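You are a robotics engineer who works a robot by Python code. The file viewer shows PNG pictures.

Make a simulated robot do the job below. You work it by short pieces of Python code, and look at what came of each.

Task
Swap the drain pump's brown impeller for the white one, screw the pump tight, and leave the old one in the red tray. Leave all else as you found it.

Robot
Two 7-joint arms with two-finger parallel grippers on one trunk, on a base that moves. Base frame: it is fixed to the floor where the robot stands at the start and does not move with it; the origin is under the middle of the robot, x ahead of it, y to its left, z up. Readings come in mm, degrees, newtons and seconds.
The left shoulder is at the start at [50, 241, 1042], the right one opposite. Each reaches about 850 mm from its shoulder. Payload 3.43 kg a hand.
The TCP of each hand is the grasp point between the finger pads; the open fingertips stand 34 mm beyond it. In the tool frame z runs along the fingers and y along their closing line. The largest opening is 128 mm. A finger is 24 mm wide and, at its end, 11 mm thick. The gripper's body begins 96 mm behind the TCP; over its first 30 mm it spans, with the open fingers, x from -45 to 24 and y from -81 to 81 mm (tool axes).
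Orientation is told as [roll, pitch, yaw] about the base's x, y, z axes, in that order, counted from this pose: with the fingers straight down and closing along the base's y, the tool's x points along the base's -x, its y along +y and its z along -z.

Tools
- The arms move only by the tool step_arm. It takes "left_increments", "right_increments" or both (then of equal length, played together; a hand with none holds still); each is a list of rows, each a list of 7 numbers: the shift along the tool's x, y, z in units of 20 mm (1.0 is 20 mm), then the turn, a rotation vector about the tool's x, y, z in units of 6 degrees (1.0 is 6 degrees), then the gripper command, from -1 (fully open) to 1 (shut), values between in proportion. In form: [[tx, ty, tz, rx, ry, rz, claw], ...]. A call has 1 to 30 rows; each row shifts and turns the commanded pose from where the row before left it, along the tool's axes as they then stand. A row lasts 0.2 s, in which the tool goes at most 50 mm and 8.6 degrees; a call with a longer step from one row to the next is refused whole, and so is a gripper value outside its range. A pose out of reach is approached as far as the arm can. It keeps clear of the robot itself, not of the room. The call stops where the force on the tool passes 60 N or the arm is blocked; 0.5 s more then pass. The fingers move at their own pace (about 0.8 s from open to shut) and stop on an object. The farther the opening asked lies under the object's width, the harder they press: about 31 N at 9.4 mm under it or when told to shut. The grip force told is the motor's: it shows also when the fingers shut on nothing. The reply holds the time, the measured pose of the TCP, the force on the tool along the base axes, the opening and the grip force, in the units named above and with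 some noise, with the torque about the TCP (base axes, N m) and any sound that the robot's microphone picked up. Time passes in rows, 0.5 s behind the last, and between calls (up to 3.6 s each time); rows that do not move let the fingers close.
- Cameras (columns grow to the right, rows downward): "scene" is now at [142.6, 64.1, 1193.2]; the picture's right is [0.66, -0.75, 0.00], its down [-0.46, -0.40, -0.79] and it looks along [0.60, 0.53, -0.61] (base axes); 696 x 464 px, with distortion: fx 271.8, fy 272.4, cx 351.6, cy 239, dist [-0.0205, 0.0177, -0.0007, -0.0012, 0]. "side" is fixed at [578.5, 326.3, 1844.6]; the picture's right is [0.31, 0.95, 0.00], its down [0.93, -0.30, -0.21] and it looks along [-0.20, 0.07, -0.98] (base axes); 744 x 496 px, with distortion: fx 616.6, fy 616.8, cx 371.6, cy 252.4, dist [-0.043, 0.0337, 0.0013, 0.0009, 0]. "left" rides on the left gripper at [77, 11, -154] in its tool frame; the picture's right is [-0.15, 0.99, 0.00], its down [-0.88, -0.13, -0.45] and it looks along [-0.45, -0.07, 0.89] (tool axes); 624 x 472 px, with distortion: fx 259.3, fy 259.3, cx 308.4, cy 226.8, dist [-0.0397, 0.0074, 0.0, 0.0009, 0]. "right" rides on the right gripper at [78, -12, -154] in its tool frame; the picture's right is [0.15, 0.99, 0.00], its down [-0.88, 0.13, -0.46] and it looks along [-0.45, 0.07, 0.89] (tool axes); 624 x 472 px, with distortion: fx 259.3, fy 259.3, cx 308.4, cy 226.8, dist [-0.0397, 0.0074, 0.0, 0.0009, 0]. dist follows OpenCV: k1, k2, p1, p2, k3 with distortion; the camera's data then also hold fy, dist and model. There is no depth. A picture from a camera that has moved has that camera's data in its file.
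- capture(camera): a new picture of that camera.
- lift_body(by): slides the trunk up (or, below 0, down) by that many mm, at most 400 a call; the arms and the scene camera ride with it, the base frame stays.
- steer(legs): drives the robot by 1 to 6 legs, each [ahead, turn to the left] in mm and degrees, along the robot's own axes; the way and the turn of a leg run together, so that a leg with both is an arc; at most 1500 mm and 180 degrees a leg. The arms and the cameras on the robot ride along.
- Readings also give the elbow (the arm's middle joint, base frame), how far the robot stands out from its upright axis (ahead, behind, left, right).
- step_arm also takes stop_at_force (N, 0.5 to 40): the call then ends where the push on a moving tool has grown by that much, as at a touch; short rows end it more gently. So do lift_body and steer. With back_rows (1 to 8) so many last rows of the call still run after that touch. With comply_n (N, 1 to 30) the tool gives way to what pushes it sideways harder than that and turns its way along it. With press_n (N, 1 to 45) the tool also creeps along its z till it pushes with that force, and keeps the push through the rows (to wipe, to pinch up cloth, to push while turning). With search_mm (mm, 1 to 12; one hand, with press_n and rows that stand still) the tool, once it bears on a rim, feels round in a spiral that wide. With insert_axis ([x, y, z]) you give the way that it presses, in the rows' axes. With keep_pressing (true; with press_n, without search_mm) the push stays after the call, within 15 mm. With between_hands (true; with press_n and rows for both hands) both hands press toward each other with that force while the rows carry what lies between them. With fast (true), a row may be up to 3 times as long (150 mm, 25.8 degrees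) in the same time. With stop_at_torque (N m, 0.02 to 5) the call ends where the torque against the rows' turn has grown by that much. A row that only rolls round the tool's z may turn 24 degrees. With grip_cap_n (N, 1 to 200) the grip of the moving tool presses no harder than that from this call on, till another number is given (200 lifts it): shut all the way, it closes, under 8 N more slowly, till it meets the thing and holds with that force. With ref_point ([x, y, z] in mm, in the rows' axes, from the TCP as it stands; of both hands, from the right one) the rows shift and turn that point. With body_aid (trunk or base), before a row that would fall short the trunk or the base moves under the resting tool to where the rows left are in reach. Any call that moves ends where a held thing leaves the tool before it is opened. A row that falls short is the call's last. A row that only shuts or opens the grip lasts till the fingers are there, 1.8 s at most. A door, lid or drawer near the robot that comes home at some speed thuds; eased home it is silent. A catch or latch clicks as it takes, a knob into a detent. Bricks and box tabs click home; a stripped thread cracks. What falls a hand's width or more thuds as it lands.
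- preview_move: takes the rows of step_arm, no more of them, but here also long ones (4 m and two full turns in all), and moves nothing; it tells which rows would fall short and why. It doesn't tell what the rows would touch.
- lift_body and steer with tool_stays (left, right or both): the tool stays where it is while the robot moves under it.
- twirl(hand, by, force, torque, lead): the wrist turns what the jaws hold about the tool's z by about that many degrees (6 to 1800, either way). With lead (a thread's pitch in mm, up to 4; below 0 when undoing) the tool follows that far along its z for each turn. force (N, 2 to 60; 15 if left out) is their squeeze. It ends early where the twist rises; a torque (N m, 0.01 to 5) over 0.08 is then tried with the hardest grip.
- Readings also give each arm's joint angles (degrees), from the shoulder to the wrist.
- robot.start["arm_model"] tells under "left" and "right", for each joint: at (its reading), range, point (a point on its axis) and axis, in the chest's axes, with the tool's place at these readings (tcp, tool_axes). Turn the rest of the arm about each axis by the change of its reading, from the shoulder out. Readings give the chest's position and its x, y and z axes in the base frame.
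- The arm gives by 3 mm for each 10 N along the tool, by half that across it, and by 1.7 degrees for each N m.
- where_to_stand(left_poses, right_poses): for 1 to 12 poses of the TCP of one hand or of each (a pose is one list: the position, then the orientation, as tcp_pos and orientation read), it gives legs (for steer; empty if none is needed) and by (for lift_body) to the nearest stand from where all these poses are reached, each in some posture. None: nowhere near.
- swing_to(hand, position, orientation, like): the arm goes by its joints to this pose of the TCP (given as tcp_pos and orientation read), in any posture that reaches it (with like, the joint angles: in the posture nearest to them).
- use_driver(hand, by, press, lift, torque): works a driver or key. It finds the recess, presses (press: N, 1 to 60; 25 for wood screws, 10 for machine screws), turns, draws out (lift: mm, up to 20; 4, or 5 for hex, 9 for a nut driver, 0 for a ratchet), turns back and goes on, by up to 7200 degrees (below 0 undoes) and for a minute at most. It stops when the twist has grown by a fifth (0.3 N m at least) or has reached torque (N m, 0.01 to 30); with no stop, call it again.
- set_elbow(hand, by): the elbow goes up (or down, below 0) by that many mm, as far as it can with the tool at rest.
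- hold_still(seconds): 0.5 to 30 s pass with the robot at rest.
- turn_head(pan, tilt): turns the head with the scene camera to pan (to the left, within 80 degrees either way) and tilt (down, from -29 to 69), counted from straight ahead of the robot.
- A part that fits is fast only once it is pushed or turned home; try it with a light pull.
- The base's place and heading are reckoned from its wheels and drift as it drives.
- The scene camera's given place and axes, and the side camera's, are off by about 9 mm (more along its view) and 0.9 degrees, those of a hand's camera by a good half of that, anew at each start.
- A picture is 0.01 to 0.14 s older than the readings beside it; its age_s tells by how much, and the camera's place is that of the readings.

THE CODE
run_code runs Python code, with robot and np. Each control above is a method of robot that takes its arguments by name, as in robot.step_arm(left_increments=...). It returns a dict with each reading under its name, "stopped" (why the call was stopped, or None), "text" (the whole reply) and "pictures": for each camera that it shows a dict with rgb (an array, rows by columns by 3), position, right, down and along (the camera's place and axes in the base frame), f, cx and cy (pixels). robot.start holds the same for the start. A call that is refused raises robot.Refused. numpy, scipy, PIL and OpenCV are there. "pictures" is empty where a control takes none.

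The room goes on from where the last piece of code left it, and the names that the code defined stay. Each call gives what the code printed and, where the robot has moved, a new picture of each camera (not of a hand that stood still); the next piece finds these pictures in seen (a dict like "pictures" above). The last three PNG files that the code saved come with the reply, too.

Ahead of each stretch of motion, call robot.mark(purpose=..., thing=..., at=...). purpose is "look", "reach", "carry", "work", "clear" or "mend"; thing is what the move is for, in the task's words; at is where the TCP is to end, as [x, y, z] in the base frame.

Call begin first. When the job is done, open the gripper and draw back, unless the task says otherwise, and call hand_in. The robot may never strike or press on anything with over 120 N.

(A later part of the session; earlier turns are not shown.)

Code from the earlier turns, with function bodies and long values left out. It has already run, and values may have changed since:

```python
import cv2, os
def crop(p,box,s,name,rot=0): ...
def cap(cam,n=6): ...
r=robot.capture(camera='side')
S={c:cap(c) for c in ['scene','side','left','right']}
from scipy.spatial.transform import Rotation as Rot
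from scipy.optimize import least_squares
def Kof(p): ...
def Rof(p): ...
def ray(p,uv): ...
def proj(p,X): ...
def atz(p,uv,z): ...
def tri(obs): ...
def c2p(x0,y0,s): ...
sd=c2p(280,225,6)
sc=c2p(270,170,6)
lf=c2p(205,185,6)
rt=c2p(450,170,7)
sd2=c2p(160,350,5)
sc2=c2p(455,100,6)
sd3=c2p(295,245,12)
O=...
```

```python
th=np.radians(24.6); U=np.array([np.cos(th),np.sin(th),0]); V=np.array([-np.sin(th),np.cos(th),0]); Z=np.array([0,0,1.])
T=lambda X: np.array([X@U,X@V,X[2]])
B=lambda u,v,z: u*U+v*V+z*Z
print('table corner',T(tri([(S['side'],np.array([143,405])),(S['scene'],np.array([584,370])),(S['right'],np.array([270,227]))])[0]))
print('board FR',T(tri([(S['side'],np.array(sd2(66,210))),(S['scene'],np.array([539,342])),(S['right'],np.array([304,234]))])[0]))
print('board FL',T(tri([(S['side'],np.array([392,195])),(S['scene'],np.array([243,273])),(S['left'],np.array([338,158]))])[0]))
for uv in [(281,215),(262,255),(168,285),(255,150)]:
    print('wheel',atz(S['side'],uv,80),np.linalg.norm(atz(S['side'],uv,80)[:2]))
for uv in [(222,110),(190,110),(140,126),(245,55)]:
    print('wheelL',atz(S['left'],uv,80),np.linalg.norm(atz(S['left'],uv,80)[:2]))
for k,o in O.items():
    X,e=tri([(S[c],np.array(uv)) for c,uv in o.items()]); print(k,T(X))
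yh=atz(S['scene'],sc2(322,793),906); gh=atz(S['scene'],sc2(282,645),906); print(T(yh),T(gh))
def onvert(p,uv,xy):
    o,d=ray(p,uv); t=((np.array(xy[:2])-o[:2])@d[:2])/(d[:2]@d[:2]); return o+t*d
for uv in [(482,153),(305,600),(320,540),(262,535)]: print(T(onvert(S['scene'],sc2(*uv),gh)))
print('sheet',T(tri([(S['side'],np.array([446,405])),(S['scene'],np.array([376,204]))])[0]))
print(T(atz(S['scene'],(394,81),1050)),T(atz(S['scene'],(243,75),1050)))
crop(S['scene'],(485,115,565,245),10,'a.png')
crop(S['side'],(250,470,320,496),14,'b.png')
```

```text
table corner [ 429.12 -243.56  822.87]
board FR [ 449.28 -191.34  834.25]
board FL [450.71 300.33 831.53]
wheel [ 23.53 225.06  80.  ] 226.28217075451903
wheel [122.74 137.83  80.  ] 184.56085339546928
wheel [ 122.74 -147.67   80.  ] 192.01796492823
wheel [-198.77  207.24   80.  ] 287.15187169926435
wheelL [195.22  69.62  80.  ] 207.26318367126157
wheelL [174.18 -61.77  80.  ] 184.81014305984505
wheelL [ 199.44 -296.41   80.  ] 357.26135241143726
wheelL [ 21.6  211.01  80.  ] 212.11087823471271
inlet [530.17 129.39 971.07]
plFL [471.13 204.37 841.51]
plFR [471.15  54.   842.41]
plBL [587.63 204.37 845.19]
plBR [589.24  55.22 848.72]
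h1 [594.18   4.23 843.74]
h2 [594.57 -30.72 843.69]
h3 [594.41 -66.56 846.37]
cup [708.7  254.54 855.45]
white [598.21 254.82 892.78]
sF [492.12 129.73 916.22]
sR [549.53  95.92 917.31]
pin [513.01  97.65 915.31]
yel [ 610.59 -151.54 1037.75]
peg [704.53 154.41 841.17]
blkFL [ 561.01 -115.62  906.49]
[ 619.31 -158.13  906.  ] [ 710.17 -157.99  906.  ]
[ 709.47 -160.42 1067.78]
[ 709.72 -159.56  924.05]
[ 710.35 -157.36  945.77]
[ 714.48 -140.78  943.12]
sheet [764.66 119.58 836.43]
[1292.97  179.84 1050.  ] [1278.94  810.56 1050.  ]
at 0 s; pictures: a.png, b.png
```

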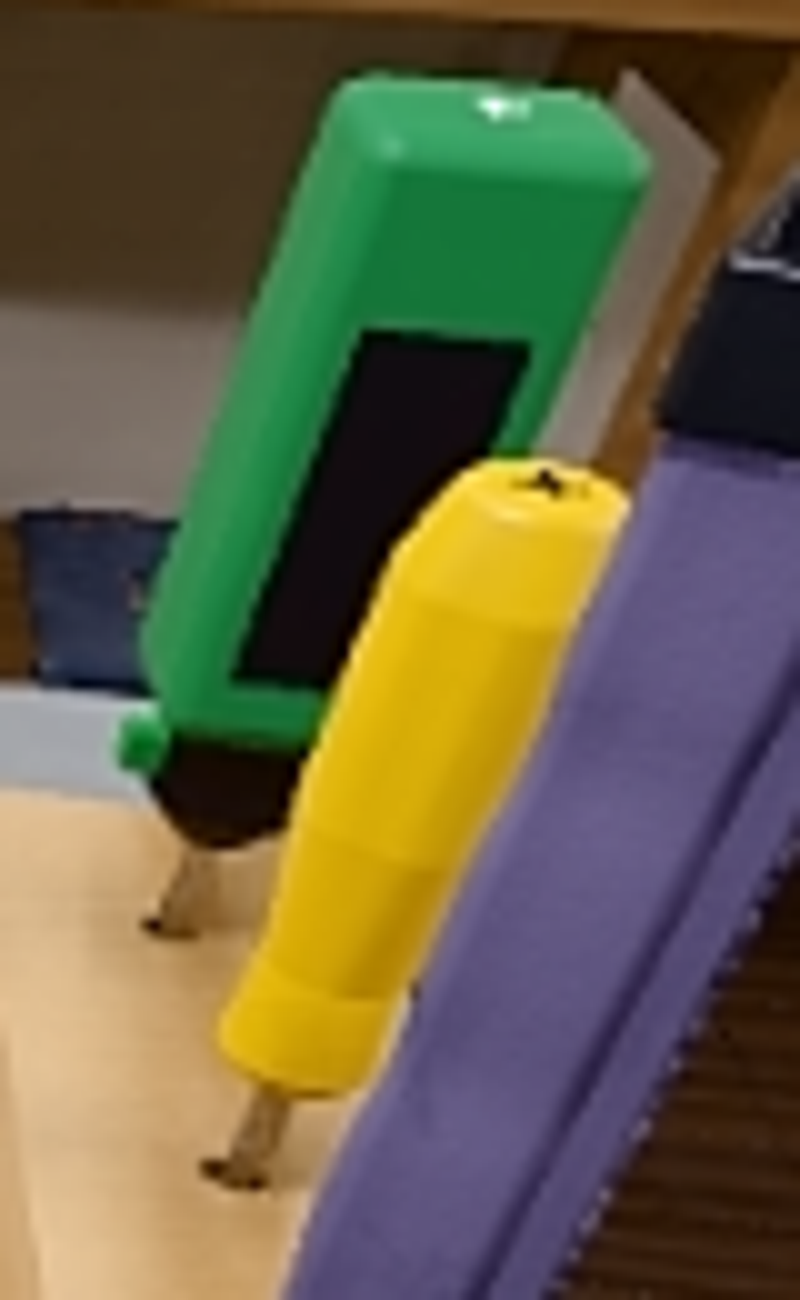

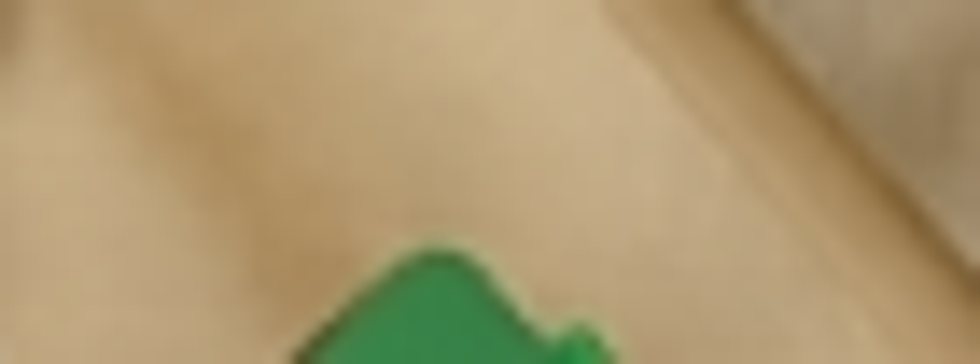

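```python
AM=robot.start['arm_model']
R0=np.diag([-1.,1,-1])
def Rori(o): return Rot.from_euler('xyz',o,degrees=True).as_matrix()@R0
def oriR(R): return Rot.from_matrix(R@R0.T).as_euler('xyz',degrees=True)
def fk(h,q,pts=False):
    m=AM[h]; Rm=np.eye(3); t=np.zeros(3); P=[]
    for i in range(7):
        p=np.array(m['point'][i]);a=np.array(m['axis'][i]);a=a/np.linalg.norm(a)
        P.append(Rm@p+t)
        Ri=Rot.from_rotvec(a*np.radians(q[i]-m['at'][i])).as_matrix()
        t=Rm@(p-Ri@p)+t; Rm=Rm@Ri
    X=Rm@np.array(m['tcp'])+t; RR=Rm@np.array(m['tool_axes']).T
    return (X,RR,P) if pts else (X,RR)
def ik(h,X,R,q0):
    rg=np.array(AM[h]['range']);q0=np.clip(q0,rg[:,0]+1,rg[:,1]-1);mid=rg.mean(1);hw=(rg[:,1]-rg[:,0])/2
    def f(q):
        x,r=fk(h,q); return np.r_[x-X,200*Rot.from_matrix(r@R.T).as_rotvec(),0.002*(q-q0),0.5*((q-mid)/hw)**5]
    s=least_squares(f,q0,bounds=(rg[:,0],rg[:,1])); return s.x,np.linalg.norm(s.fun[:6])
for st in [(160,60,1180),(150,70,1200)]:
    print(st); c=np.array(st,float)
    q=np.array(robot.start['right_joint angles'])
    for n,X,o in [('green',(705,-152,1005),(0,0,90)),('greenup',(705,-152,1120),(0,0,90)),('sF',(492,130,1075),(0,0,90)),('sB',(549,163,1075),(0,0,90)),('sBup',(549,163,1150),(0,0,90)),('h',(594,-30,1000),(0,0,90)),('sF0',(492,130,1075),(0,0,0)),('green-',(705,-152,1005),(0,0,-90))]:
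        q,e=ik('right',np.array(X)-c,Rori(o),q);print(' R',n,q.round(),round(e,1))
    q=np.array(robot.start['left_joint angles'])
    for n,X,o in [('pump',(530,129,965),(0,0,0)),('pump',(530,129,965),(0,0,-90)),('rest',(704,154,890),(0,0,0)),('white',(598,255,915),(0,0,0)),('tray',(665,-25,900),(0,0,0))]:
        q,e=ik('left',np.array(X)-c,Rori(o),q);print(' L',n,q.round(),round(e,1))
rp=[list(B(*X))+[0,0,114.6] for X in [(705,-152,1005),(705,-152,1120),(492,130,1075),(549,163,1150),(594,-30,1000)]]
lp=[list(B(*X))+[0,0,24.6] for X in [(530,129,965),(704,154,890),(598,255,915),(665,-25,900)]]
w=robot.where_to_stand(left_poses=lp,right_poses=rp); print(w['text'])
```

```text
(160, 60, 1180)
 R green [ 136.   24. -147.  115.  -96.   44. -172.] 118.9
 R greenup [ 116.   37.  -97.  107.  -90.   93. -172.] 148.2
 R sF [ 101.    0.  -77.   95.  -77.  102. -172.] 0.0
 R sB [  95.   -6.  -71.   85.  -90.  108. -172.] 29.4
 R sBup [ 100.   -9.  -63.   79.  -87.  115. -172.] 35.2
 R h [  99.   27.  -91.  113.  -90.   92. -172.] 60.6
 R sF0 [122.   1. -97.  95. -59.  82. -90.] 0.0
 R green- [ 108.   34. -107.   78.  -74.   86.  -48.] 0.0
 L pump [-66. 147.  69. 120. 104. -68.  82.] 28.0
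 L pump [-66. 147.  69. 120. 104. -68.  -8.] 28.0
 L rest [-66. 147.  51. 100. 106. -47.  56.] 82.5
 L white [-62. 144.  48. 108. 106. -61.  59.] 0.0
 L tray [-66. 147.  58. 112.  99. -37.  73.] 175.0
(150, 70, 1200)
 R green [ 132.   25. -147.  113.  -99.   44. -172.] 118.4
 R greenup [ 147.   25. -147.  117.  -91.   46. -172.] 148.7
 R sF [  88.   -1.  -67.   97.  -90.  113. -172.] 0.6
 R sB [  95.   -4.  -75.   87.  -90.  104. -172.] 32.7
 R sBup [  97.   -7.  -63.   82.  -90.  115. -172.] 37.6
 R h [ 107.   27. -104.  115.  -90.   81. -172.] 64.7
 R sF0 [120.   3. -99.  97. -61.  80. -91.] 0.0
 R green- [ 104.   34. -106.   75.  -76.   85.  -51.] 0.0
 L pump [-66. 147.  65. 120. 102. -63.  81.] 39.7
 L pump [-66. 147.  65. 120. 102. -62.  -9.] 39.7
 L rest [-66. 147.  48. 100. 105. -42.  56.] 99.1
 L white [-66. 146.  48. 105. 105. -60.  59.] 0.0
 L tray [-66. 147.  56. 112.  98. -34.  73.] 191.5
legs: None
by: None
at 0 s; pictures: scene, side
```

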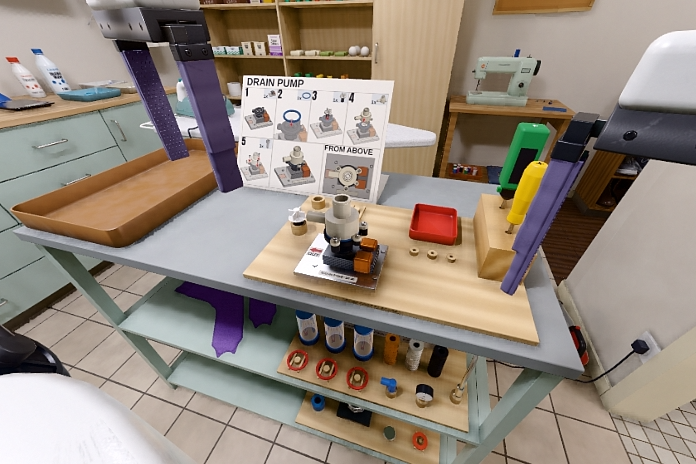

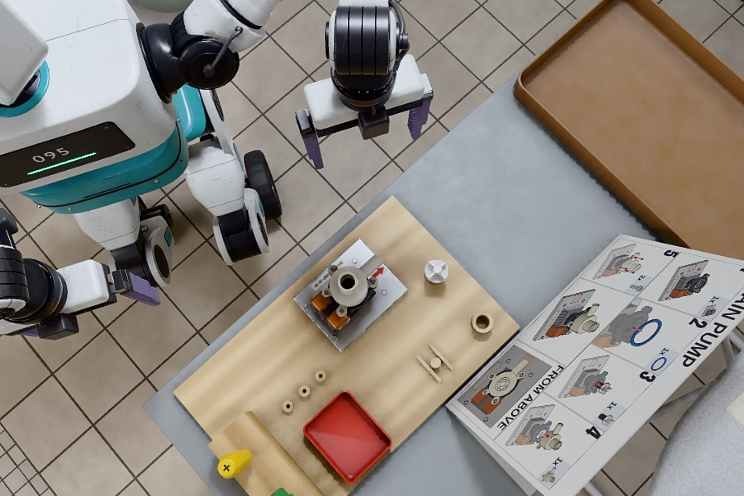

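```python
def margin(h,q):
    rg=np.array(AM[h]['range']); return np.minimum(q-rg[:,0],rg[:,1]-q).min()
qR=np.array([105,20,-90,85,-74,90,-40.]); 
qLs=[np.array([105,20,s1*90,85,s2*74,s3*90,s4*60.]) for s1 in(1,-1) for s2 in (1,-1) for s3 in (1,-1) for s4 in (1,-1)]
c=np.array((160,60,1180.))
for q0 in qLs:
    q,e=ik('left',np.array((530,129,965))-c,Rori((0,0,0)),q0)
    if e<1: print(q.round(),round(e,1),margin('left',q).round())
for st in [(160,60,1180),(160,40,1150),(170,50,1200)]:
    print(st); c=np.array(st,float)
    for n,X,o in [('green',(705,-152,1005),(0,0,-90)),('greenup',(705,-152,1120),(0,0,-90)),('sF',(492,130,1075),(0,0,-90)),('sB',(549,163,1075),(0,0,-90)),('sBup',(549,163,1150),(0,0,-90)),('h',(594,-30,1000),(0,0,-90))]:
        q,e=ik('right',np.array(X)-c,Rori(o),qR);print(' R',n,q.round(),round(e,1))
for sub in [dict(right_poses=[list(B(*X))+[0,0,24.6-90] for X in [(705,-152,1005),(705,-152,1120),(492,130,1075),(549,163,1150),(594,-30,1000)]]),dict(left_poses=lp)]:
    print(robot.where_to_stand(**sub)['text'])
```

```text
[ 108.   26. -105.  114.  -78.   78.  -95.] 0.0 30.0
[ 109.   26. -106.  114.  -78.   77.  -95.] 0.0 30.0
[ 103.   27. -100.  114.   99.  -81.   86.] 0.0 30.0
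[ 104.   27. -101.  114.  100.  -81.   86.] 0.0 30.0
[ 104.   27. -100.  114.  -81.   81.  -94.] 0.0 30.0
[ 104.   27. -101.  114.  -80.   81.  -94.] 0.0 30.0
[100.  27. -96. 114.  97. -85.  86.] 0.0 30.0
(160, 60, 1180)
 R green [ 106.   34. -105.   78.  -76.   87.  -48.] 0.0
 R greenup [ 121.   29. -112.   69.  -63.   95.  -54.] 0.0
 R sF [122.   1. -97.  95. -59.  82.   0.] 0.0
 R sB [118.  -6. -98.  78. -60.  86. -10.] 0.0
 R sBup [128.  -8. -99.  69. -50.  92. -16.] 0.0
 R h [ 109.   27. -103.  102.  -74.   83.  -19.] 0.0
(160, 40, 1150)
 R green [ 110.   30. -106.   76.  -72.   89.  -47.] 0.0
 R greenup [ 124.   24. -113.   64.  -59.   97.  -54.] 0.0
 R sF [125.  -2. -96.  89. -54.  85.  -2.] 0.0
 R sB [121. -10. -97.  70. -57.  89. -12.] 0.0
 R sBup [130. -13. -99.  59. -47.  96. -19.] 0.0
 R h [ 113.   24. -103.   98.  -69.   84.  -19.] 0.0
(170, 50, 1200)
 R green [ 104.   34. -104.   82.  -78.   86.  -45.] 0.0
 R greenup [ 120.   30. -110.   74.  -65.   93.  -50.] 0.0
 R sF [119.  -1. -96.  97. -62.  81.   3.] 0.0
 R sB [115.  -7. -97.  79. -63.  85.  -7.] 0.0
 R sBup [126.  -8. -98.  72. -53.  90. -12.] 0.0
 R h [ 106.   26. -103.  104.  -77.   82.  -15.] 0.0
legs: [[0.0, 45.0], [106.1, 0.0], [0.0, 15.0]]
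by: 100.0
legs: [[75.0, 0.0]]
by: 100.0
at 0 s; pictures: scene, side
```

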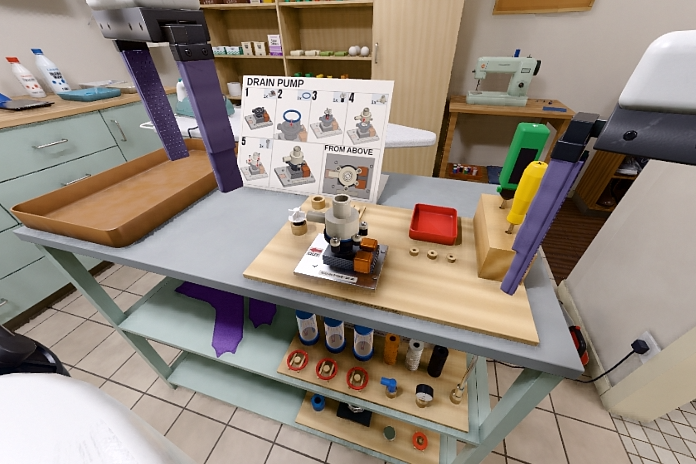

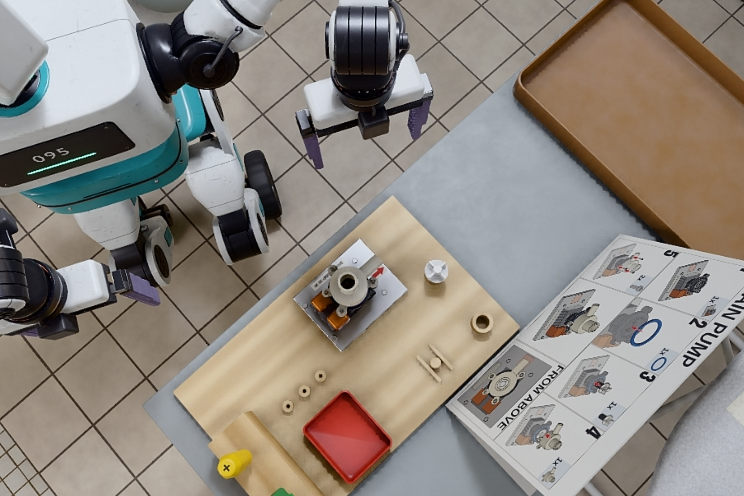

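```python
def endpose(legs,x=-2.8,y=3.3,h=-0.2):
    for L,a in legs:
        n=200
        for i in range(n):
            h+=a/n/2; x+=L/n*np.cos(np.radians(h)); y+=L/n*np.sin(np.radians(h)); h+=a/n/2
    return np.array([x,y,h])
tg=np.r_[B(160,60,0)[:2],24.6]
s=least_squares(lambda p:endpose([(20,p[0]),(p[1],0),(30,p[2])])-tg,[45,120,-20]).x
legs=[[20,float(s[0])],[float(s[1]),0],[30,float(s[2])]]; print(legs)
robot.mark(purpose='reach',thing='the drain pump and its driver on the bench',at=list(B(533,65,1176)))
r=robot.lift_body(by=140); print(r['stopped'])
r=robot.steer(legs=legs); print(r['stopped'])
r=robot.turn_head(pan=3,tilt=50); print(r['text'])
```

```text
[[20, 48.66728591413445], [123.16080422499508, 0], [30, -23.867285914577717]]
None
stopped in leg 3: the robot was blocked (the scanner: something stands in the base's way); the commanded pose is now the measured one
clock: 12.7
left_tcp_pos: [178.6, 609.1, 1221.0]
left_orientation: [-0.1, -0.2, 26.2]
left_force: [0.3, 0.3, -0.2]
left_ft_torque: [0.0, 0.01, -0.01]
left_grip_width: 128.0
left_finger_force: 0.1
left_joint angles: [23.2, 124.5, 6.8, 107.5, 132.2, -107.6, 19.1]
left_elbow: [-100.5, 560.1, 1356.5]
right_tcp_pos: [450.8, 284.4, 1175.1]
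right_orientation: [0.0, 0.1, 26.1]
right_force: [0.2, 0.2, 0.2]
right_ft_torque: [0.03, 0.01, -0.01]
right_grip_width: 128.0
right_finger_force: 0.1
right_joint angles: [106.7, 7.5, -66.5, 88.1, -72.5, 115.1, -91.9]
right_elbow: [543.8, 32.4, 1278.5]
trunk travel left (down, up): [-353.0, 48.0]
robot x, y, heading: [119.1, 116.7, 26.2]
stands out: [420.0, 280.0, 566.0, 327.0]
chest position: [119.1, 117.2, 1181.6]
chest axes: [[0.8978, 0.4404, 0.0], [-0.4404, 0.8978, 0.0], [0.0, 0.0, 1.0]]
head pan, tilt: [2.9, 50.1]
stops so far: 1
at 13 s; pictures: scene, right, left, side
```

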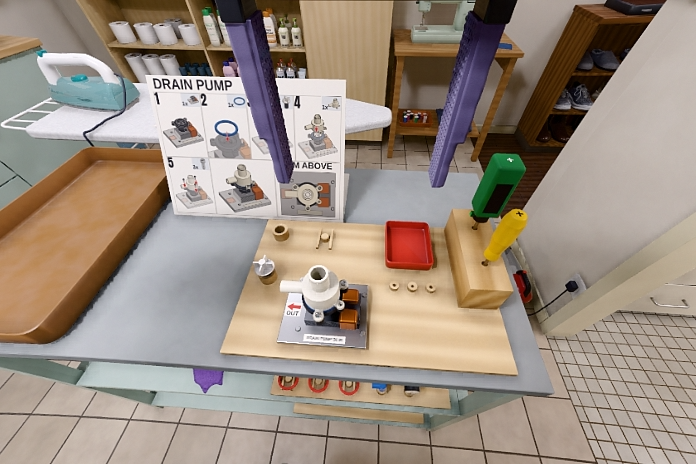

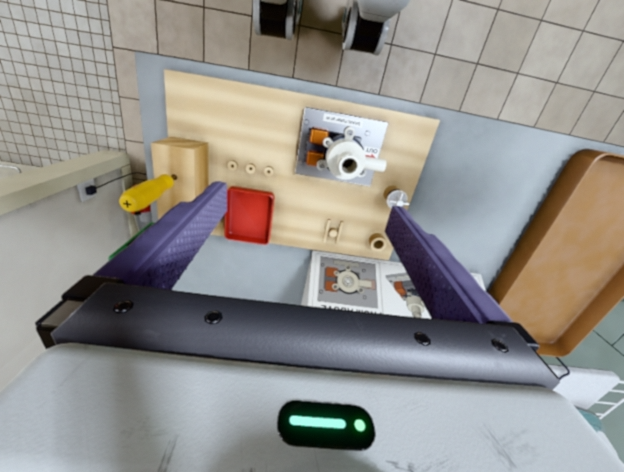

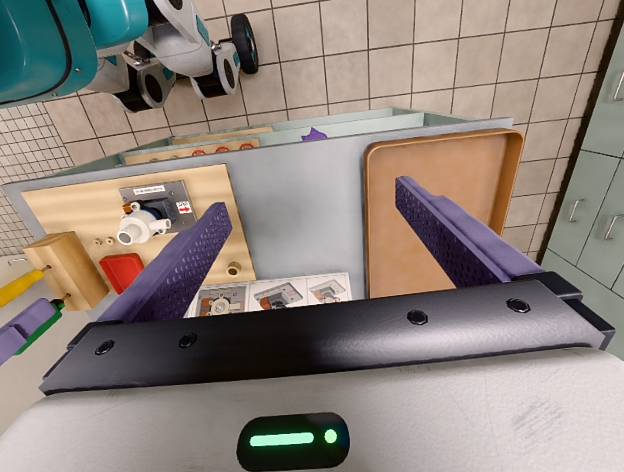

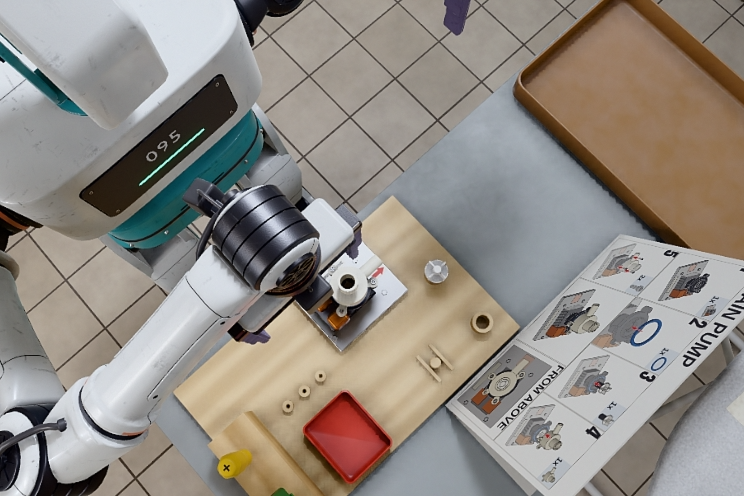

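```python
def cap(cam,n=8):
    ps=[robot.capture(camera=cam)['pictures'][cam] for i in range(n)]
    q=dict(ps[-1]); q['rgb']=np.clip(np.mean([p['rgb'].astype(float) for p in ps],0)+.5,0,255).astype(np.uint8)
    for k in ['position','right','down','along']: q[k]=np.mean([p[k] for p in ps],0)
    q['sd']=np.std([p['position'] for p in ps],0); q['cam']=cam
    return q
print(robot.capture(camera='left').keys())
S1={c:cap(c) for c in ['scene','side','left','right']}
for c in S1: print(c,S1[c]['position'],S1[c]['sd'])
crop(S1['scene'],(245,215,445,355),7,'a.png')
crop(S1['right'],(215,100,415,255),7,'b.png')
crop(S1['scene'],(435,145,545,315),7,'c.png')
```

```text
dict_keys(['stopped', 'text', 'taken', 'pictures'])
scene [ 256.6  188.5 1312.8] [0. 0. 0.]
side [ 578.5  326.3 1844.6] [0. 0. 0.]
left [ 103.7  586.  1373.8] [0. 0. 0.]
right [ 386.3  239.  1327.9] [0. 0. 0.]
at 13 s; pictures: a.png, b.png, c.png
```

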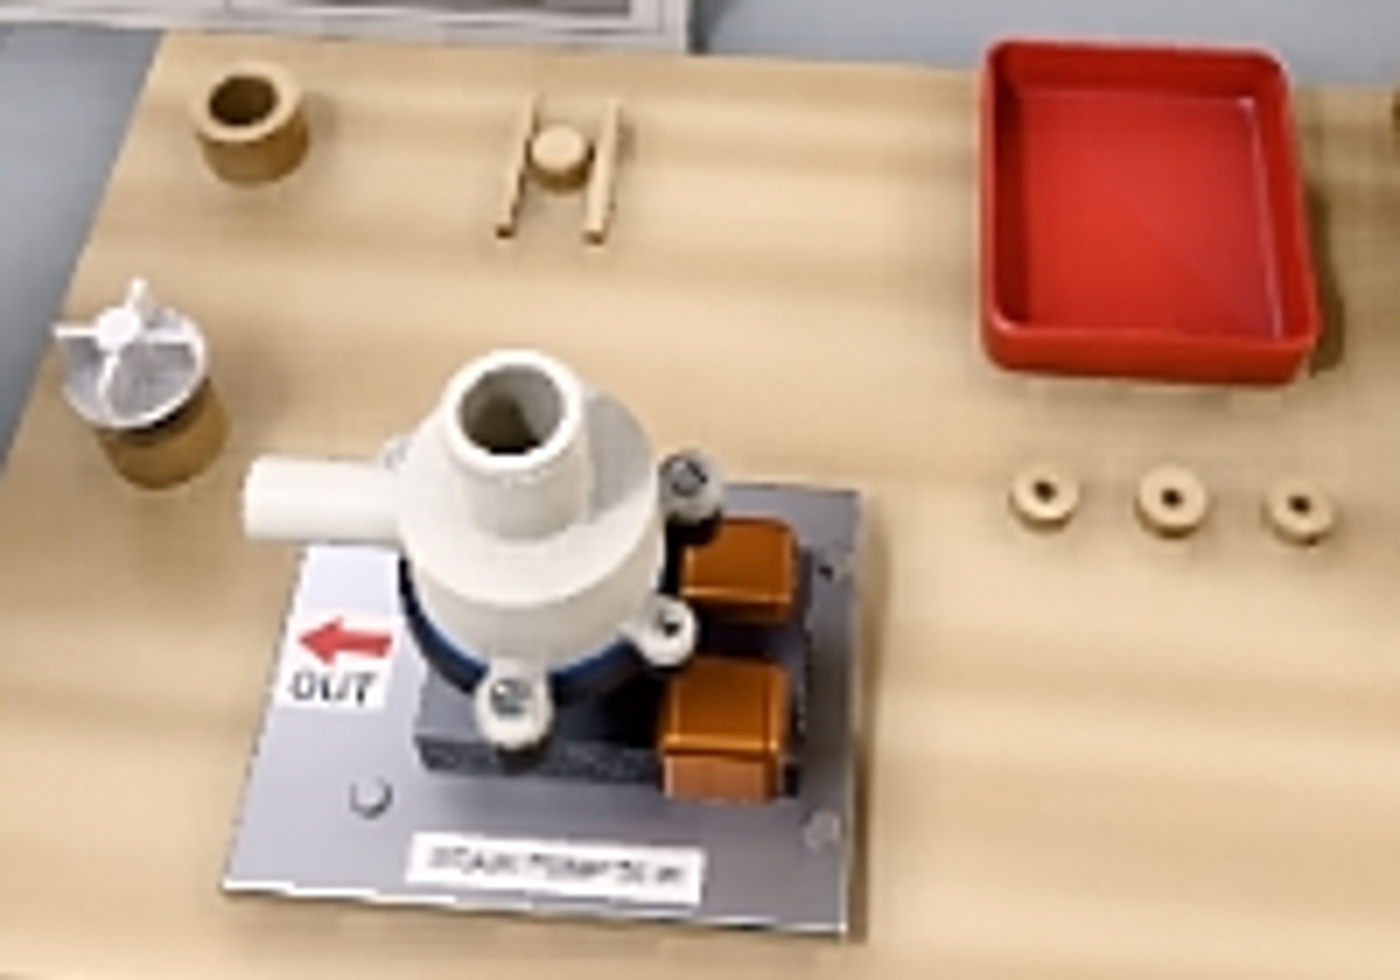

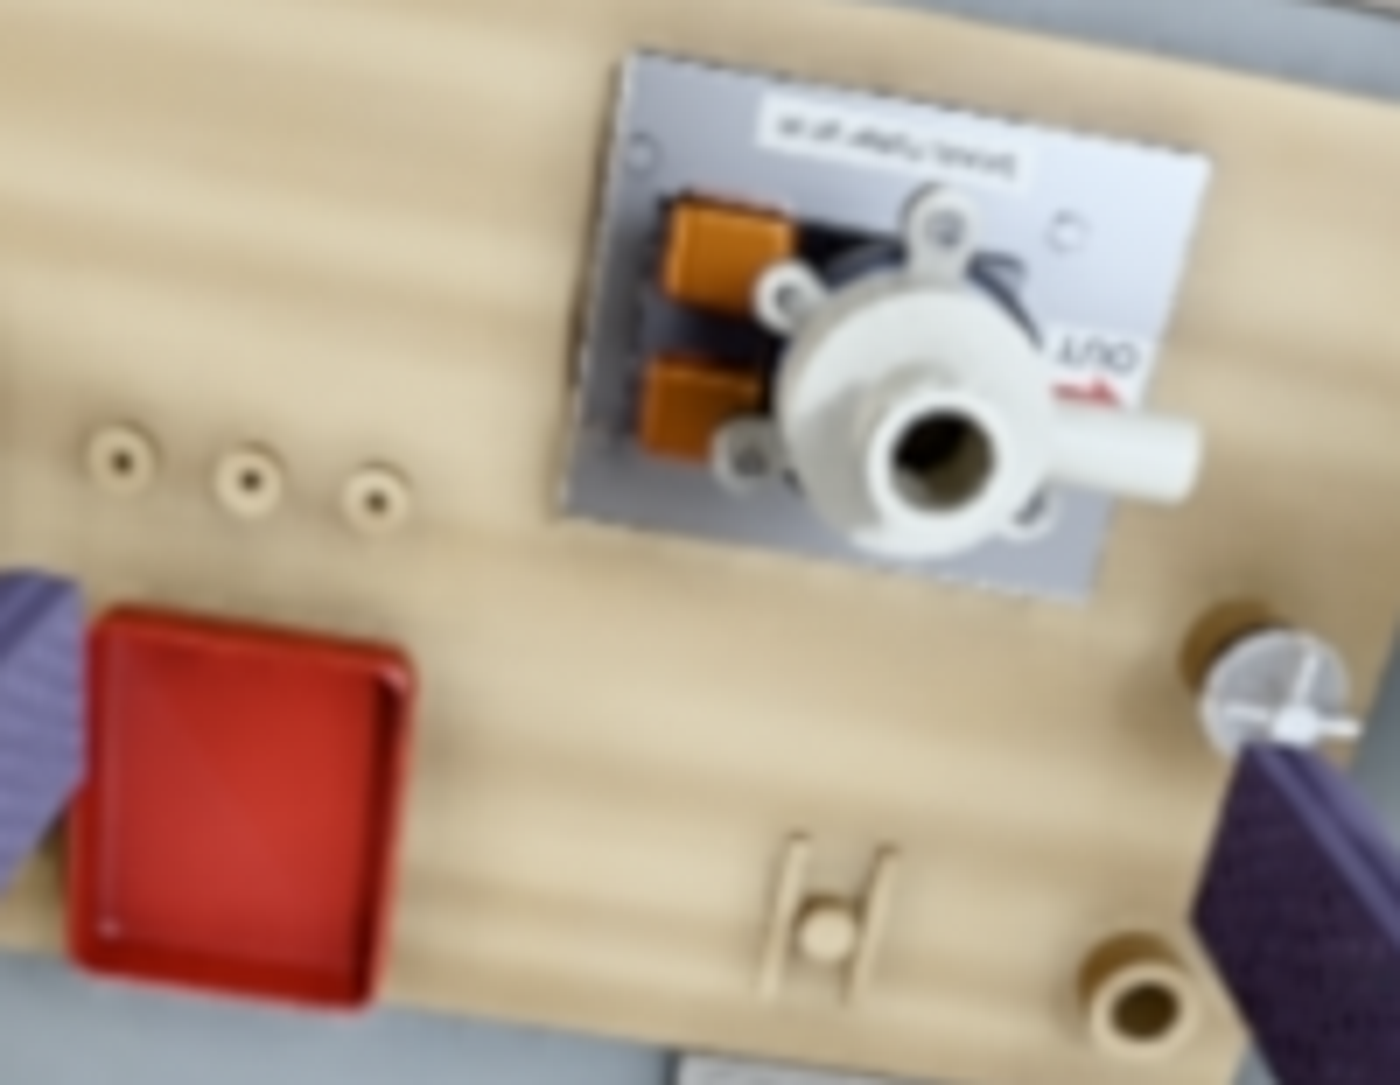

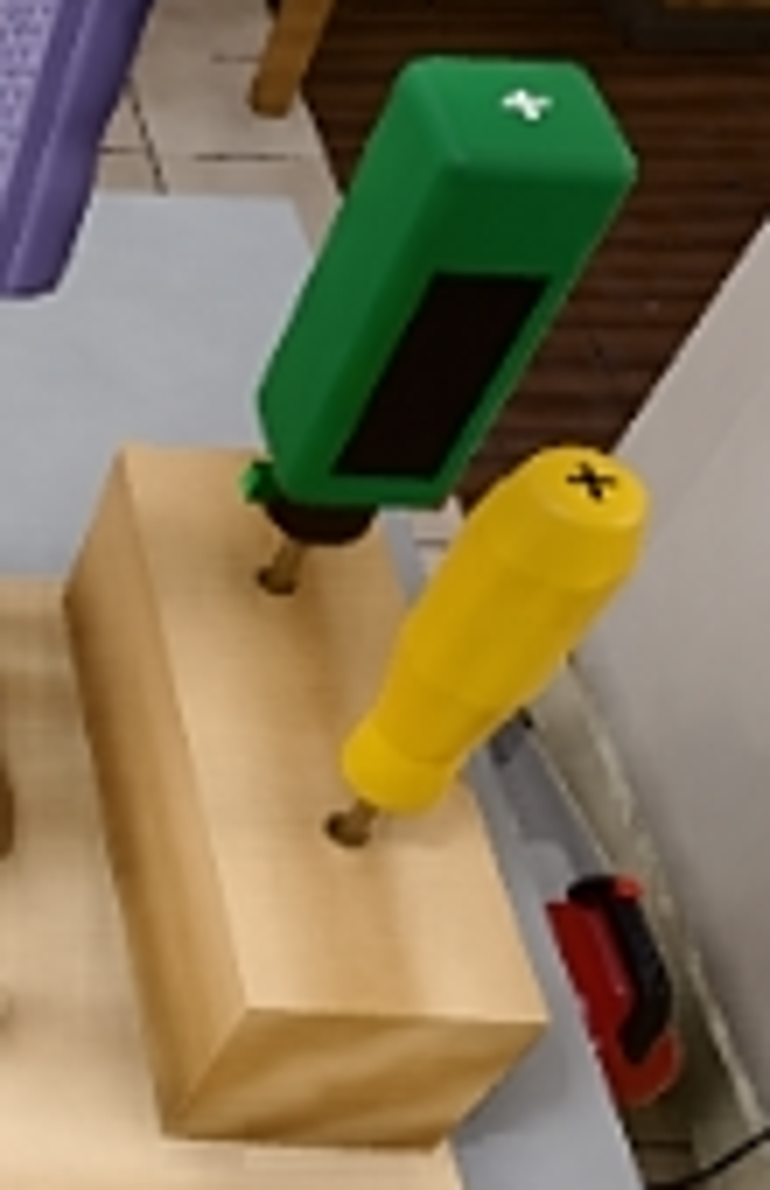

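```python
crop(S1['left'],(10,160,260,320),6,'a.png')
crop(S1['right'],(100,60,280,260),6,'b.png')
crop(S1['scene'],(140,70,360,225),6,'c.png')
```

```text
at 13 s; pictures: a.png, b.png, c.png
```

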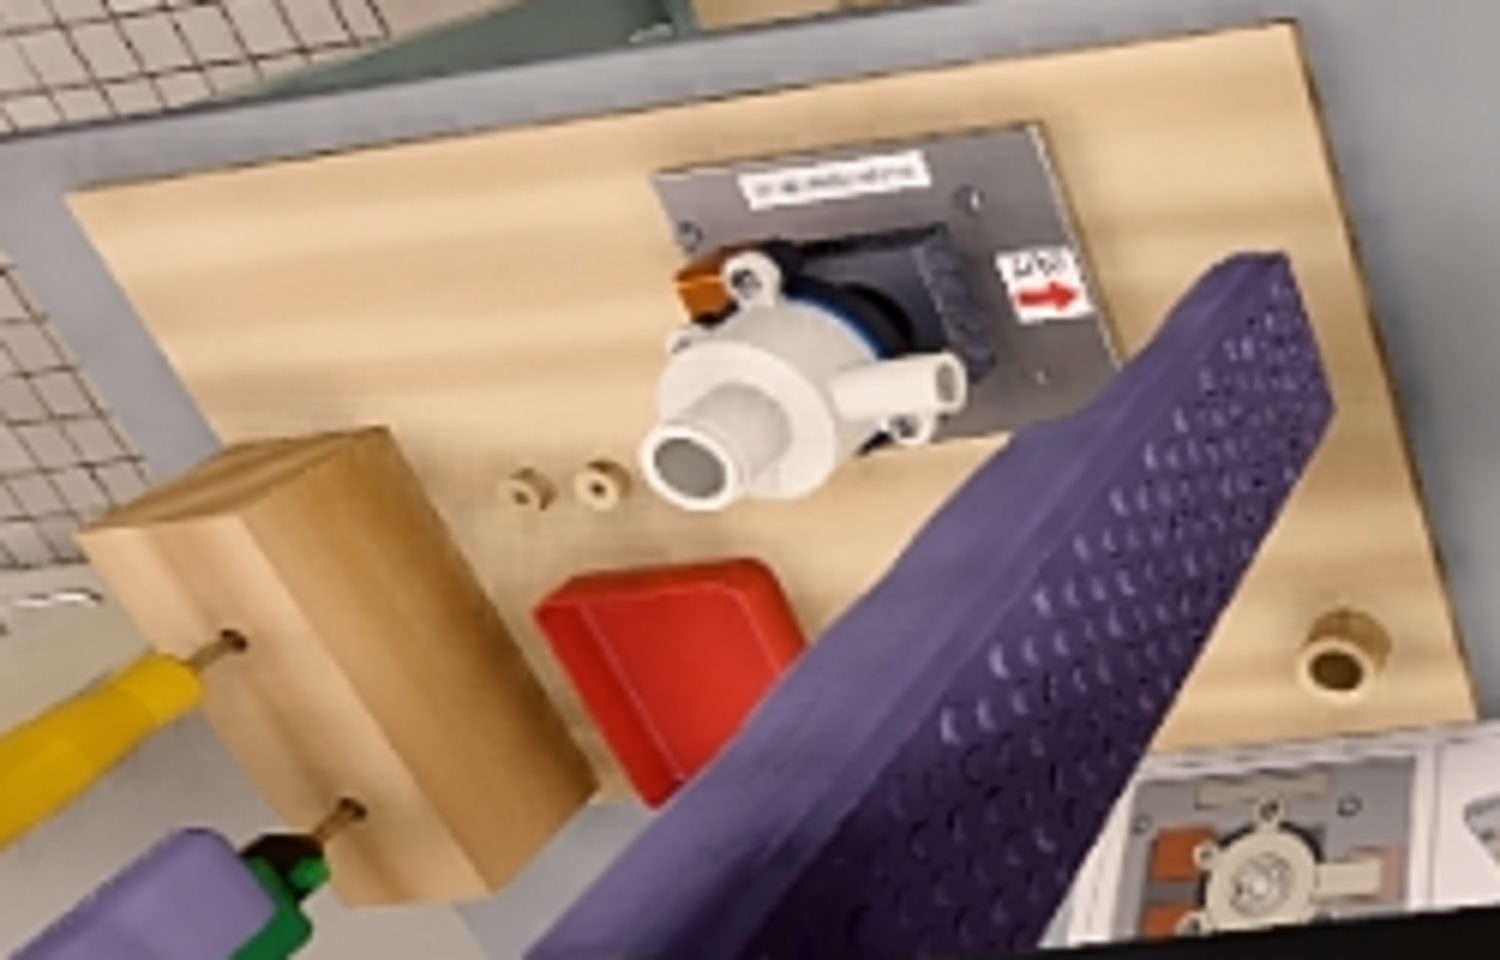

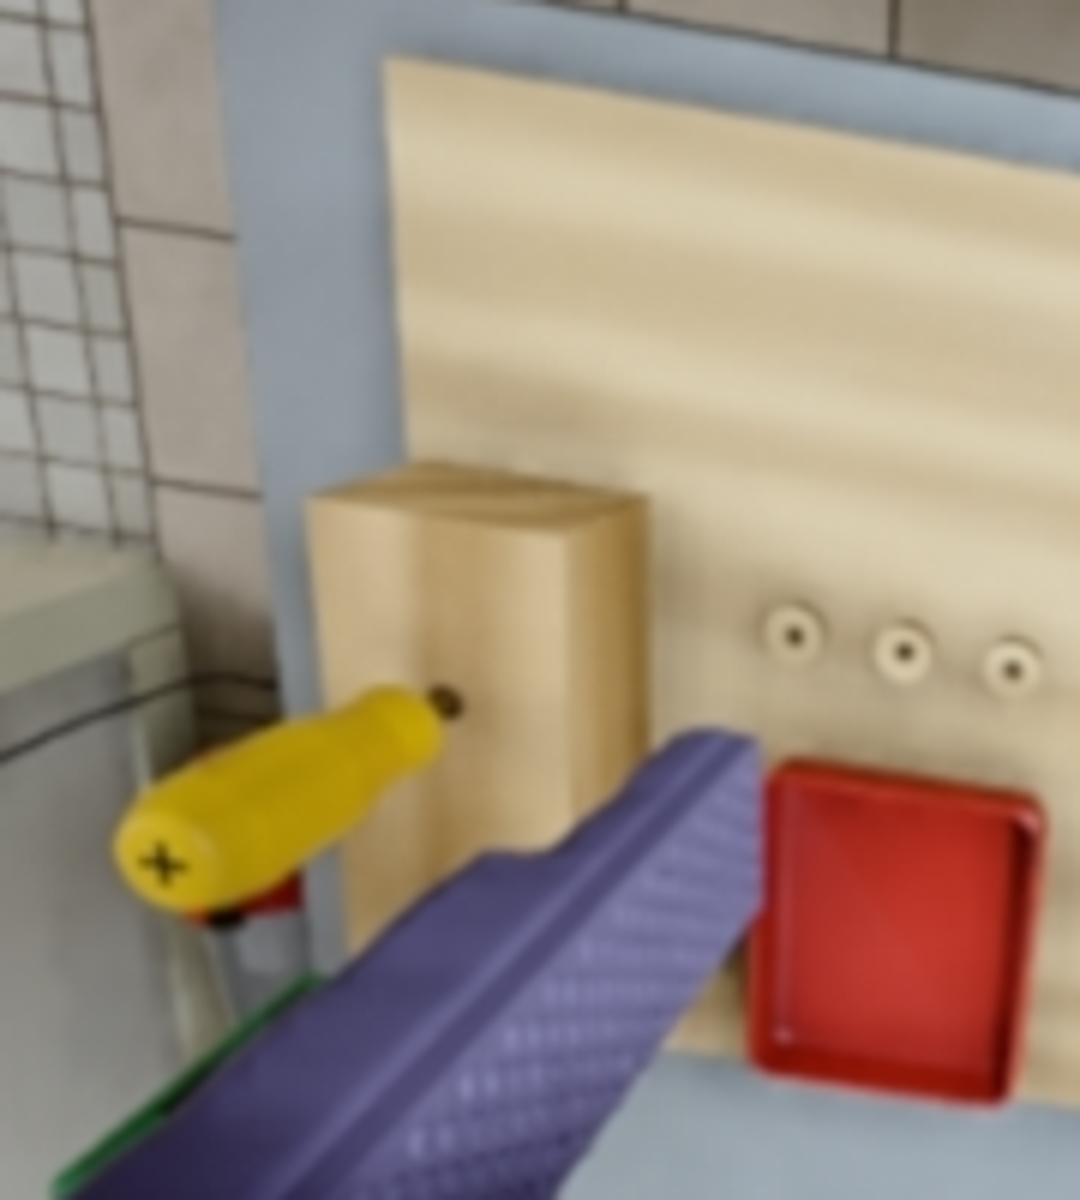

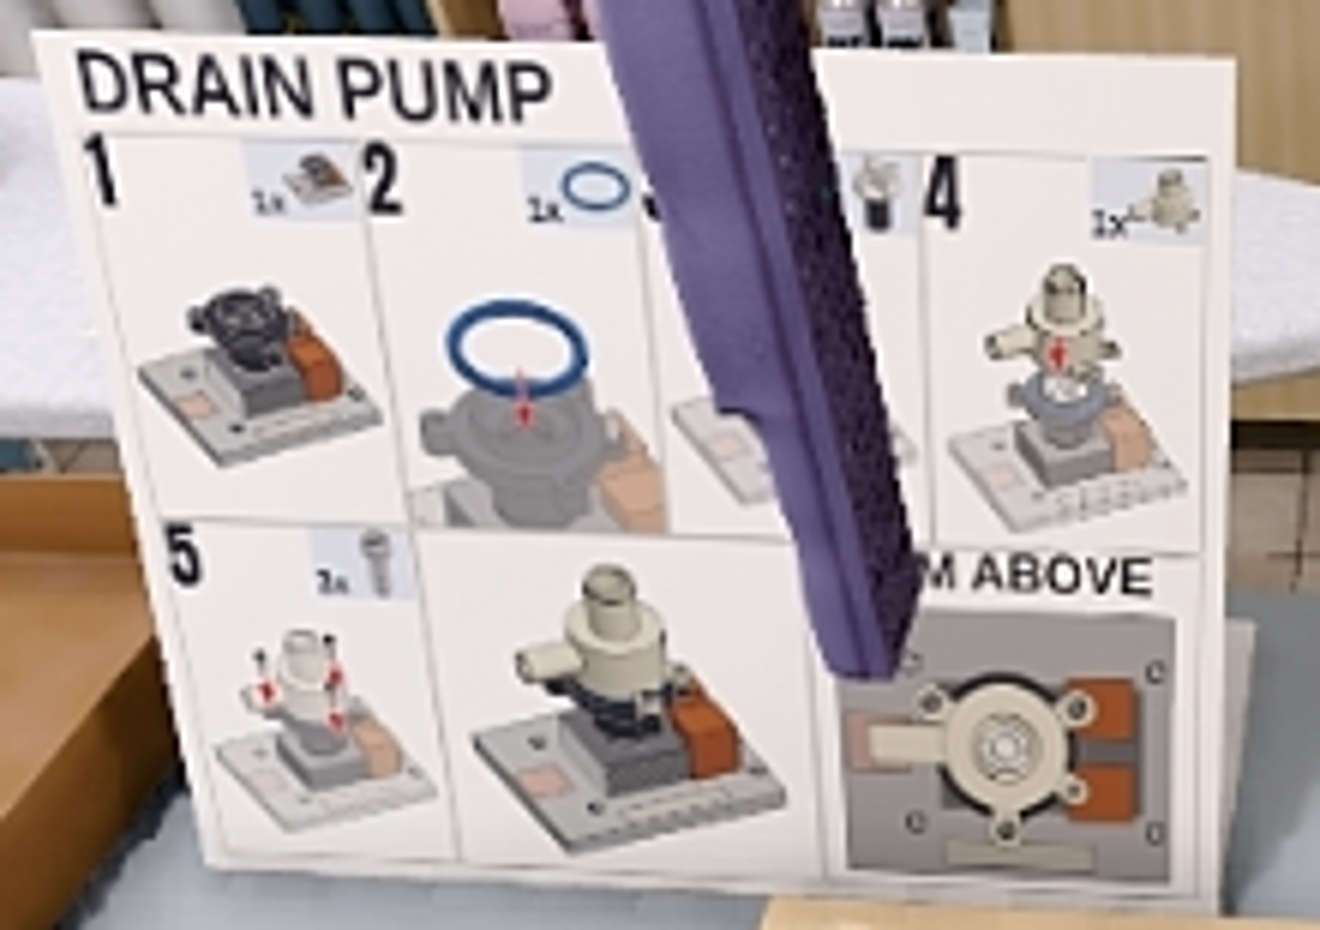

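```python
MT=np.array([U,V,Z])  # base -> table frame
def toT(p):
    q=dict(p)
    for k in ['position','right','down','along']: q[k]=MT@np.array(p[k])
    return q
PIC={}
for c in S: PIC[c+'0']=dict(toT(S[c]),cam=c,old=True)
for c in ['scene','left','right']: PIC[c+'1']=dict(toT(S1[c]),cam=c,old=False)
OBS=[]
for k,o in O.items():
    for c,uv in o.items(): OBS.append((c+'0',k,np.array(uv),.5))
def add(pic,conv,d,s=.4):
    for k,uv in d.items(): OBS.append((pic,k,np.array(conv(*uv)),s))
add('side0',sd3,{'sB':(937,437),'b1':(719,189),'b2':(1071,571),'b3':(120,728)})
add('side0',sd2,{'bdFR':(66,210),'blkFR':(238,476)})
add('left0',lf,{'b1':(478,233),'b3':(175,412)},.7)
add('scene0',sc2,{'yh':(322,793),'gh':(282,645),'gtop':(482,153),'blkBL':(161,563)})
add('scene1',c2p(245,215,7),{'inlet':(513,409),'plFL':(221,886),'plFR':(846,933),'plBR':(860,490),'h1':(1044,490),'h2':(1170,497),'h3':(1300,504),'cup':(244,100),'white':(118,328),'sF':(511,695),'sR':(686,472),'pin':(669,626),'peg':(560,149),'b1':(369,794),'b3':(822,829),'bdBL':(163,30)})
add('scene1',c2p(435,145,7),{'gtop':(526,104),'yel':(591,481),'gh':(277,580),'yh':(347,829),'blkFL':(252,1008),'blkFR':(548,1021),'blkBL':(124,445)})
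add('right1',c2p(215,100,7),{'inlet':(943,459),'plFL':(1212,157),'plFR':(625,52),'plBR':(560,512),'plBL':(1090,603),'h1':(376,500),'h2':(250,480),'h3':(122,461),'cup':(1144,1010),'white':(1296,723),'sF':(944,229),'sR':(750,459),'pin':(790,299),'peg':(827,935),'b1':(1067,231),'b3':(640,153)})
add('right1',c2p(100,60,6),{'bdFR':(385,58),'blkFR':(307,497),'blkFL':(566,534),'yel':(163,863),'yh':(444,704)})
add('left1',c2p(10,160,6),{'inlet':(690,468),'plFL':(1037,123),'plFR':(650,174),'h2':(598,488),'h3':(522,493),'cup':(1336,671),'sF':(744,281),'sB':(903,428),'b1':(968,198),'b3':(689,235),'yh':(232,640),'gh':(349,809),'blkFR':(75,533),'blkFL':(238,514),'blkBL':(492,896),'bdFR':(64,193),'bdFL':(1291,22)})
PLANES=[['plFL','plFR','plBL','plBR'],['h1','h2','h3'],['sF','sR','sB'],['blkFL','blkFR','blkBL','yh','gh'],['bdFR','bdFL','bdBL'],['b1','b2','b3']]
CAMS=['scene','side','left','right']; OFF={c:np.zeros(6) for c in CAMS}; DR=np.zeros(3); LM={}; EXTRA=[]
def fix(p,off=None,dr=None,ns=None):
    off=OFF[p['cam']] if off is None else off; dr=DR if dr is None else dr
    R=Rof(p); X=np.array(p['position'],float)
    if ns is not None: off=off+ns
    X=X+R@off[:3]; R=R@Rot.from_rotvec(np.radians(off[3:])).as_matrix()
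    if p.get('old') or p['cam']=='side':
        Rz=Rot.from_euler('z',dr[2],degrees=True).as_matrix(); X=Rz@X+[dr[0],dr[1],0]; R=Rz@R
    q=dict(p); q.update(position=X,right=R[:,0],down=R[:,1],along=R[:,2]); return q
def BA(verbose=True):
    global DR
    names=sorted({o[1] for o in OBS}); pics=sorted({o[0] for o in OBS})
    names=[n for n in names if sum(o[1]==n for o in OBS)>=2]
    for n in names:
        if n not in LM: LM[n]=tri([(fix(PIC[o[0]]),o[2]) for o in OBS if o[1]==n])[0]
    ix={n:i for i,n in enumerate(names)}
    by={k:[o for o in OBS if o[0]==k and o[1] in ix] for k in pics}
    x0=np.r_[np.concatenate([OFF[c] for c in CAMS]),DR,np.zeros(6*len(pics)),np.concatenate([LM[n] for n in names])]
    sg=np.array([6,6,9,.6,.6,.6]*2+[3.5,3.5,5,.35,.35,.35]*2+[4,4,.6]+[.3,.3,.3,.06,.06,.06]*len(pics))
    def f(x,rep=False):
        L=x[len(sg):].reshape(-1,3); res=[x[:len(sg)]/sg]
        offs={c:x[6*i:6*i+6] for i,c in enumerate(CAMS)}
        for j,k in enumerate(pics):
            if not by[k]: continue
            p=fix(PIC[k],offs[PIC[k]['cam']],x[24:27],x[27+6*j:33+6*j])
            e=np.atleast_2d(proj(p,L[[ix[o[1]] for o in by[k]]]))-np.array([o[2] for o in by[k]])
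            if rep:
                PIC[k]['ns']=x[27+6*j:33+6*j]
                if verbose: print(k,'rms',np.sqrt((e**2).mean()).round(2),[(o[1],ee.round(1)) for o,ee in zip(by[k],e) if np.abs(ee).max()>1])
            res.append((e/np.array([[o[3]] for o in by[k]])).ravel())
        for pl in PLANES:
            z=np.array([L[ix[n],2] for n in pl if n in ix]); res.append((z-z.mean())/.2)
        for g in EXTRA: res.append(np.ravel(g({n:L[i] for n,i in ix.items()},offs)))
        return np.concatenate(res)
    s=least_squares(f,x0,loss='soft_l1',f_scale=2.); x=s.x; f(x,True)
    C=np.sqrt(np.diag(np.linalg.inv(s.jac.T@s.jac)))
    for i,c in enumerate(CAMS):
        OFF[c]=x[6*i:6*i+6]; print(c,OFF[c],C[6*i:6*i+6])
    DR=x[24:27]; print('drift',DR)
    for n,i in ix.items():
        LM[n]=x[len(sg)+3*i:len(sg)+3*i+3]
        if verbose: print(n,LM[n],C[len(sg)+3*i:len(sg)+3*i+3].round(1))
BA()
crop(S1['right'],(180,165,260,245),12,'a.png')
crop(S1['right'],(370,190,450,270),12,'b.png')
crop(S1['scene'],(255,120,475,200),6,'c.png')
```

```text
left0 rms 0.24 []
left1 rms 0.2 []
right0 rms 0.32 []
right1 rms 0.23 []
scene0 rms 0.21 []
scene1 rms 0.2 []
side0 rms 0.22 []
scene [ 3.26 -0.55 17.28 -0.55 -0.12  0.26] [1.83 2.48 2.4  0.19 0.22 0.18]
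side [-0.36 -1.91 -0.76 -0.25 -0.18 -0.1 ] [3.64 3.92 3.99 0.23 0.2  0.23]
left [-2.35  1.46  5.23  0.   -0.17 -0.27] [2.23 2.17 2.79 0.17 0.16 0.19]
right [ 0.87  1.26 -2.03  0.09 -0.12  0.04] [1.89 1.98 2.68 0.18 0.18 0.18]
drift [-1.75  0.48  0.05]
b1 [491.4  169.1  847.26] [1.7 1.8 3.6]
b3 [491.6   59.34 847.22] [1.7 1.9 3.6]
bdFR [ 449.91 -190.47  832.27] [2.  2.6 3.9]
blkBL [ 747.22 -115.08  901.74] [2.6 2.8 3.6]
blkFL [ 558.32 -114.92  901.71] [1.9 2.4 3.6]
blkFR [ 558.9  -184.04  901.79] [2.  2.6 3.6]
cup [705.67 252.11 853.  ] [2.3 2.2 3.8]
gh [ 695.92 -149.75  901.83] [2.5 2.8 3.6]
gtop [ 695.33 -150.94 1057.52] [3.  2.9 3.4]
h1 [592.09   3.03 840.59] [2.  2.2 3.7]
h2 [592.49 -31.56 840.6 ] [2.  2.3 3.7]
h3 [592.66 -66.49 840.56] [2.  2.3 3.7]
inlet [527.43 127.57 969.85] [1.6 1.8 3.2]
peg [701.58 152.48 843.58] [2.3 2.3 3.9]
pin [509.79  96.13 915.05] [1.7 1.8 3.4]
plBL [585.52 201.73 843.7 ] [2.  2.  3.6]
plBR [586.53  53.62 843.69] [2.  2.1 3.6]
plFL [468.33 201.05 843.66] [1.7 1.8 3.6]
plFR [468.83  52.58 843.68] [1.7 1.9 3.6]
sB [545.94 160.12 916.49] [1.8 1.9 3.4]
sF [489.54 127.46 916.46] [1.6 1.8 3.4]
sR [546.43  94.78 916.44] [1.8 1.9 3.4]
white [596.13 251.49 887.7 ] [2.  2.  3.7]
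yel [ 609.68 -151.48 1027.75] [2.  2.4 3.3]
yh [ 611.36 -150.03  901.8 ] [2.1 2.6 3.6]
at 13 s; pictures: a.png, b.png, c.png
```

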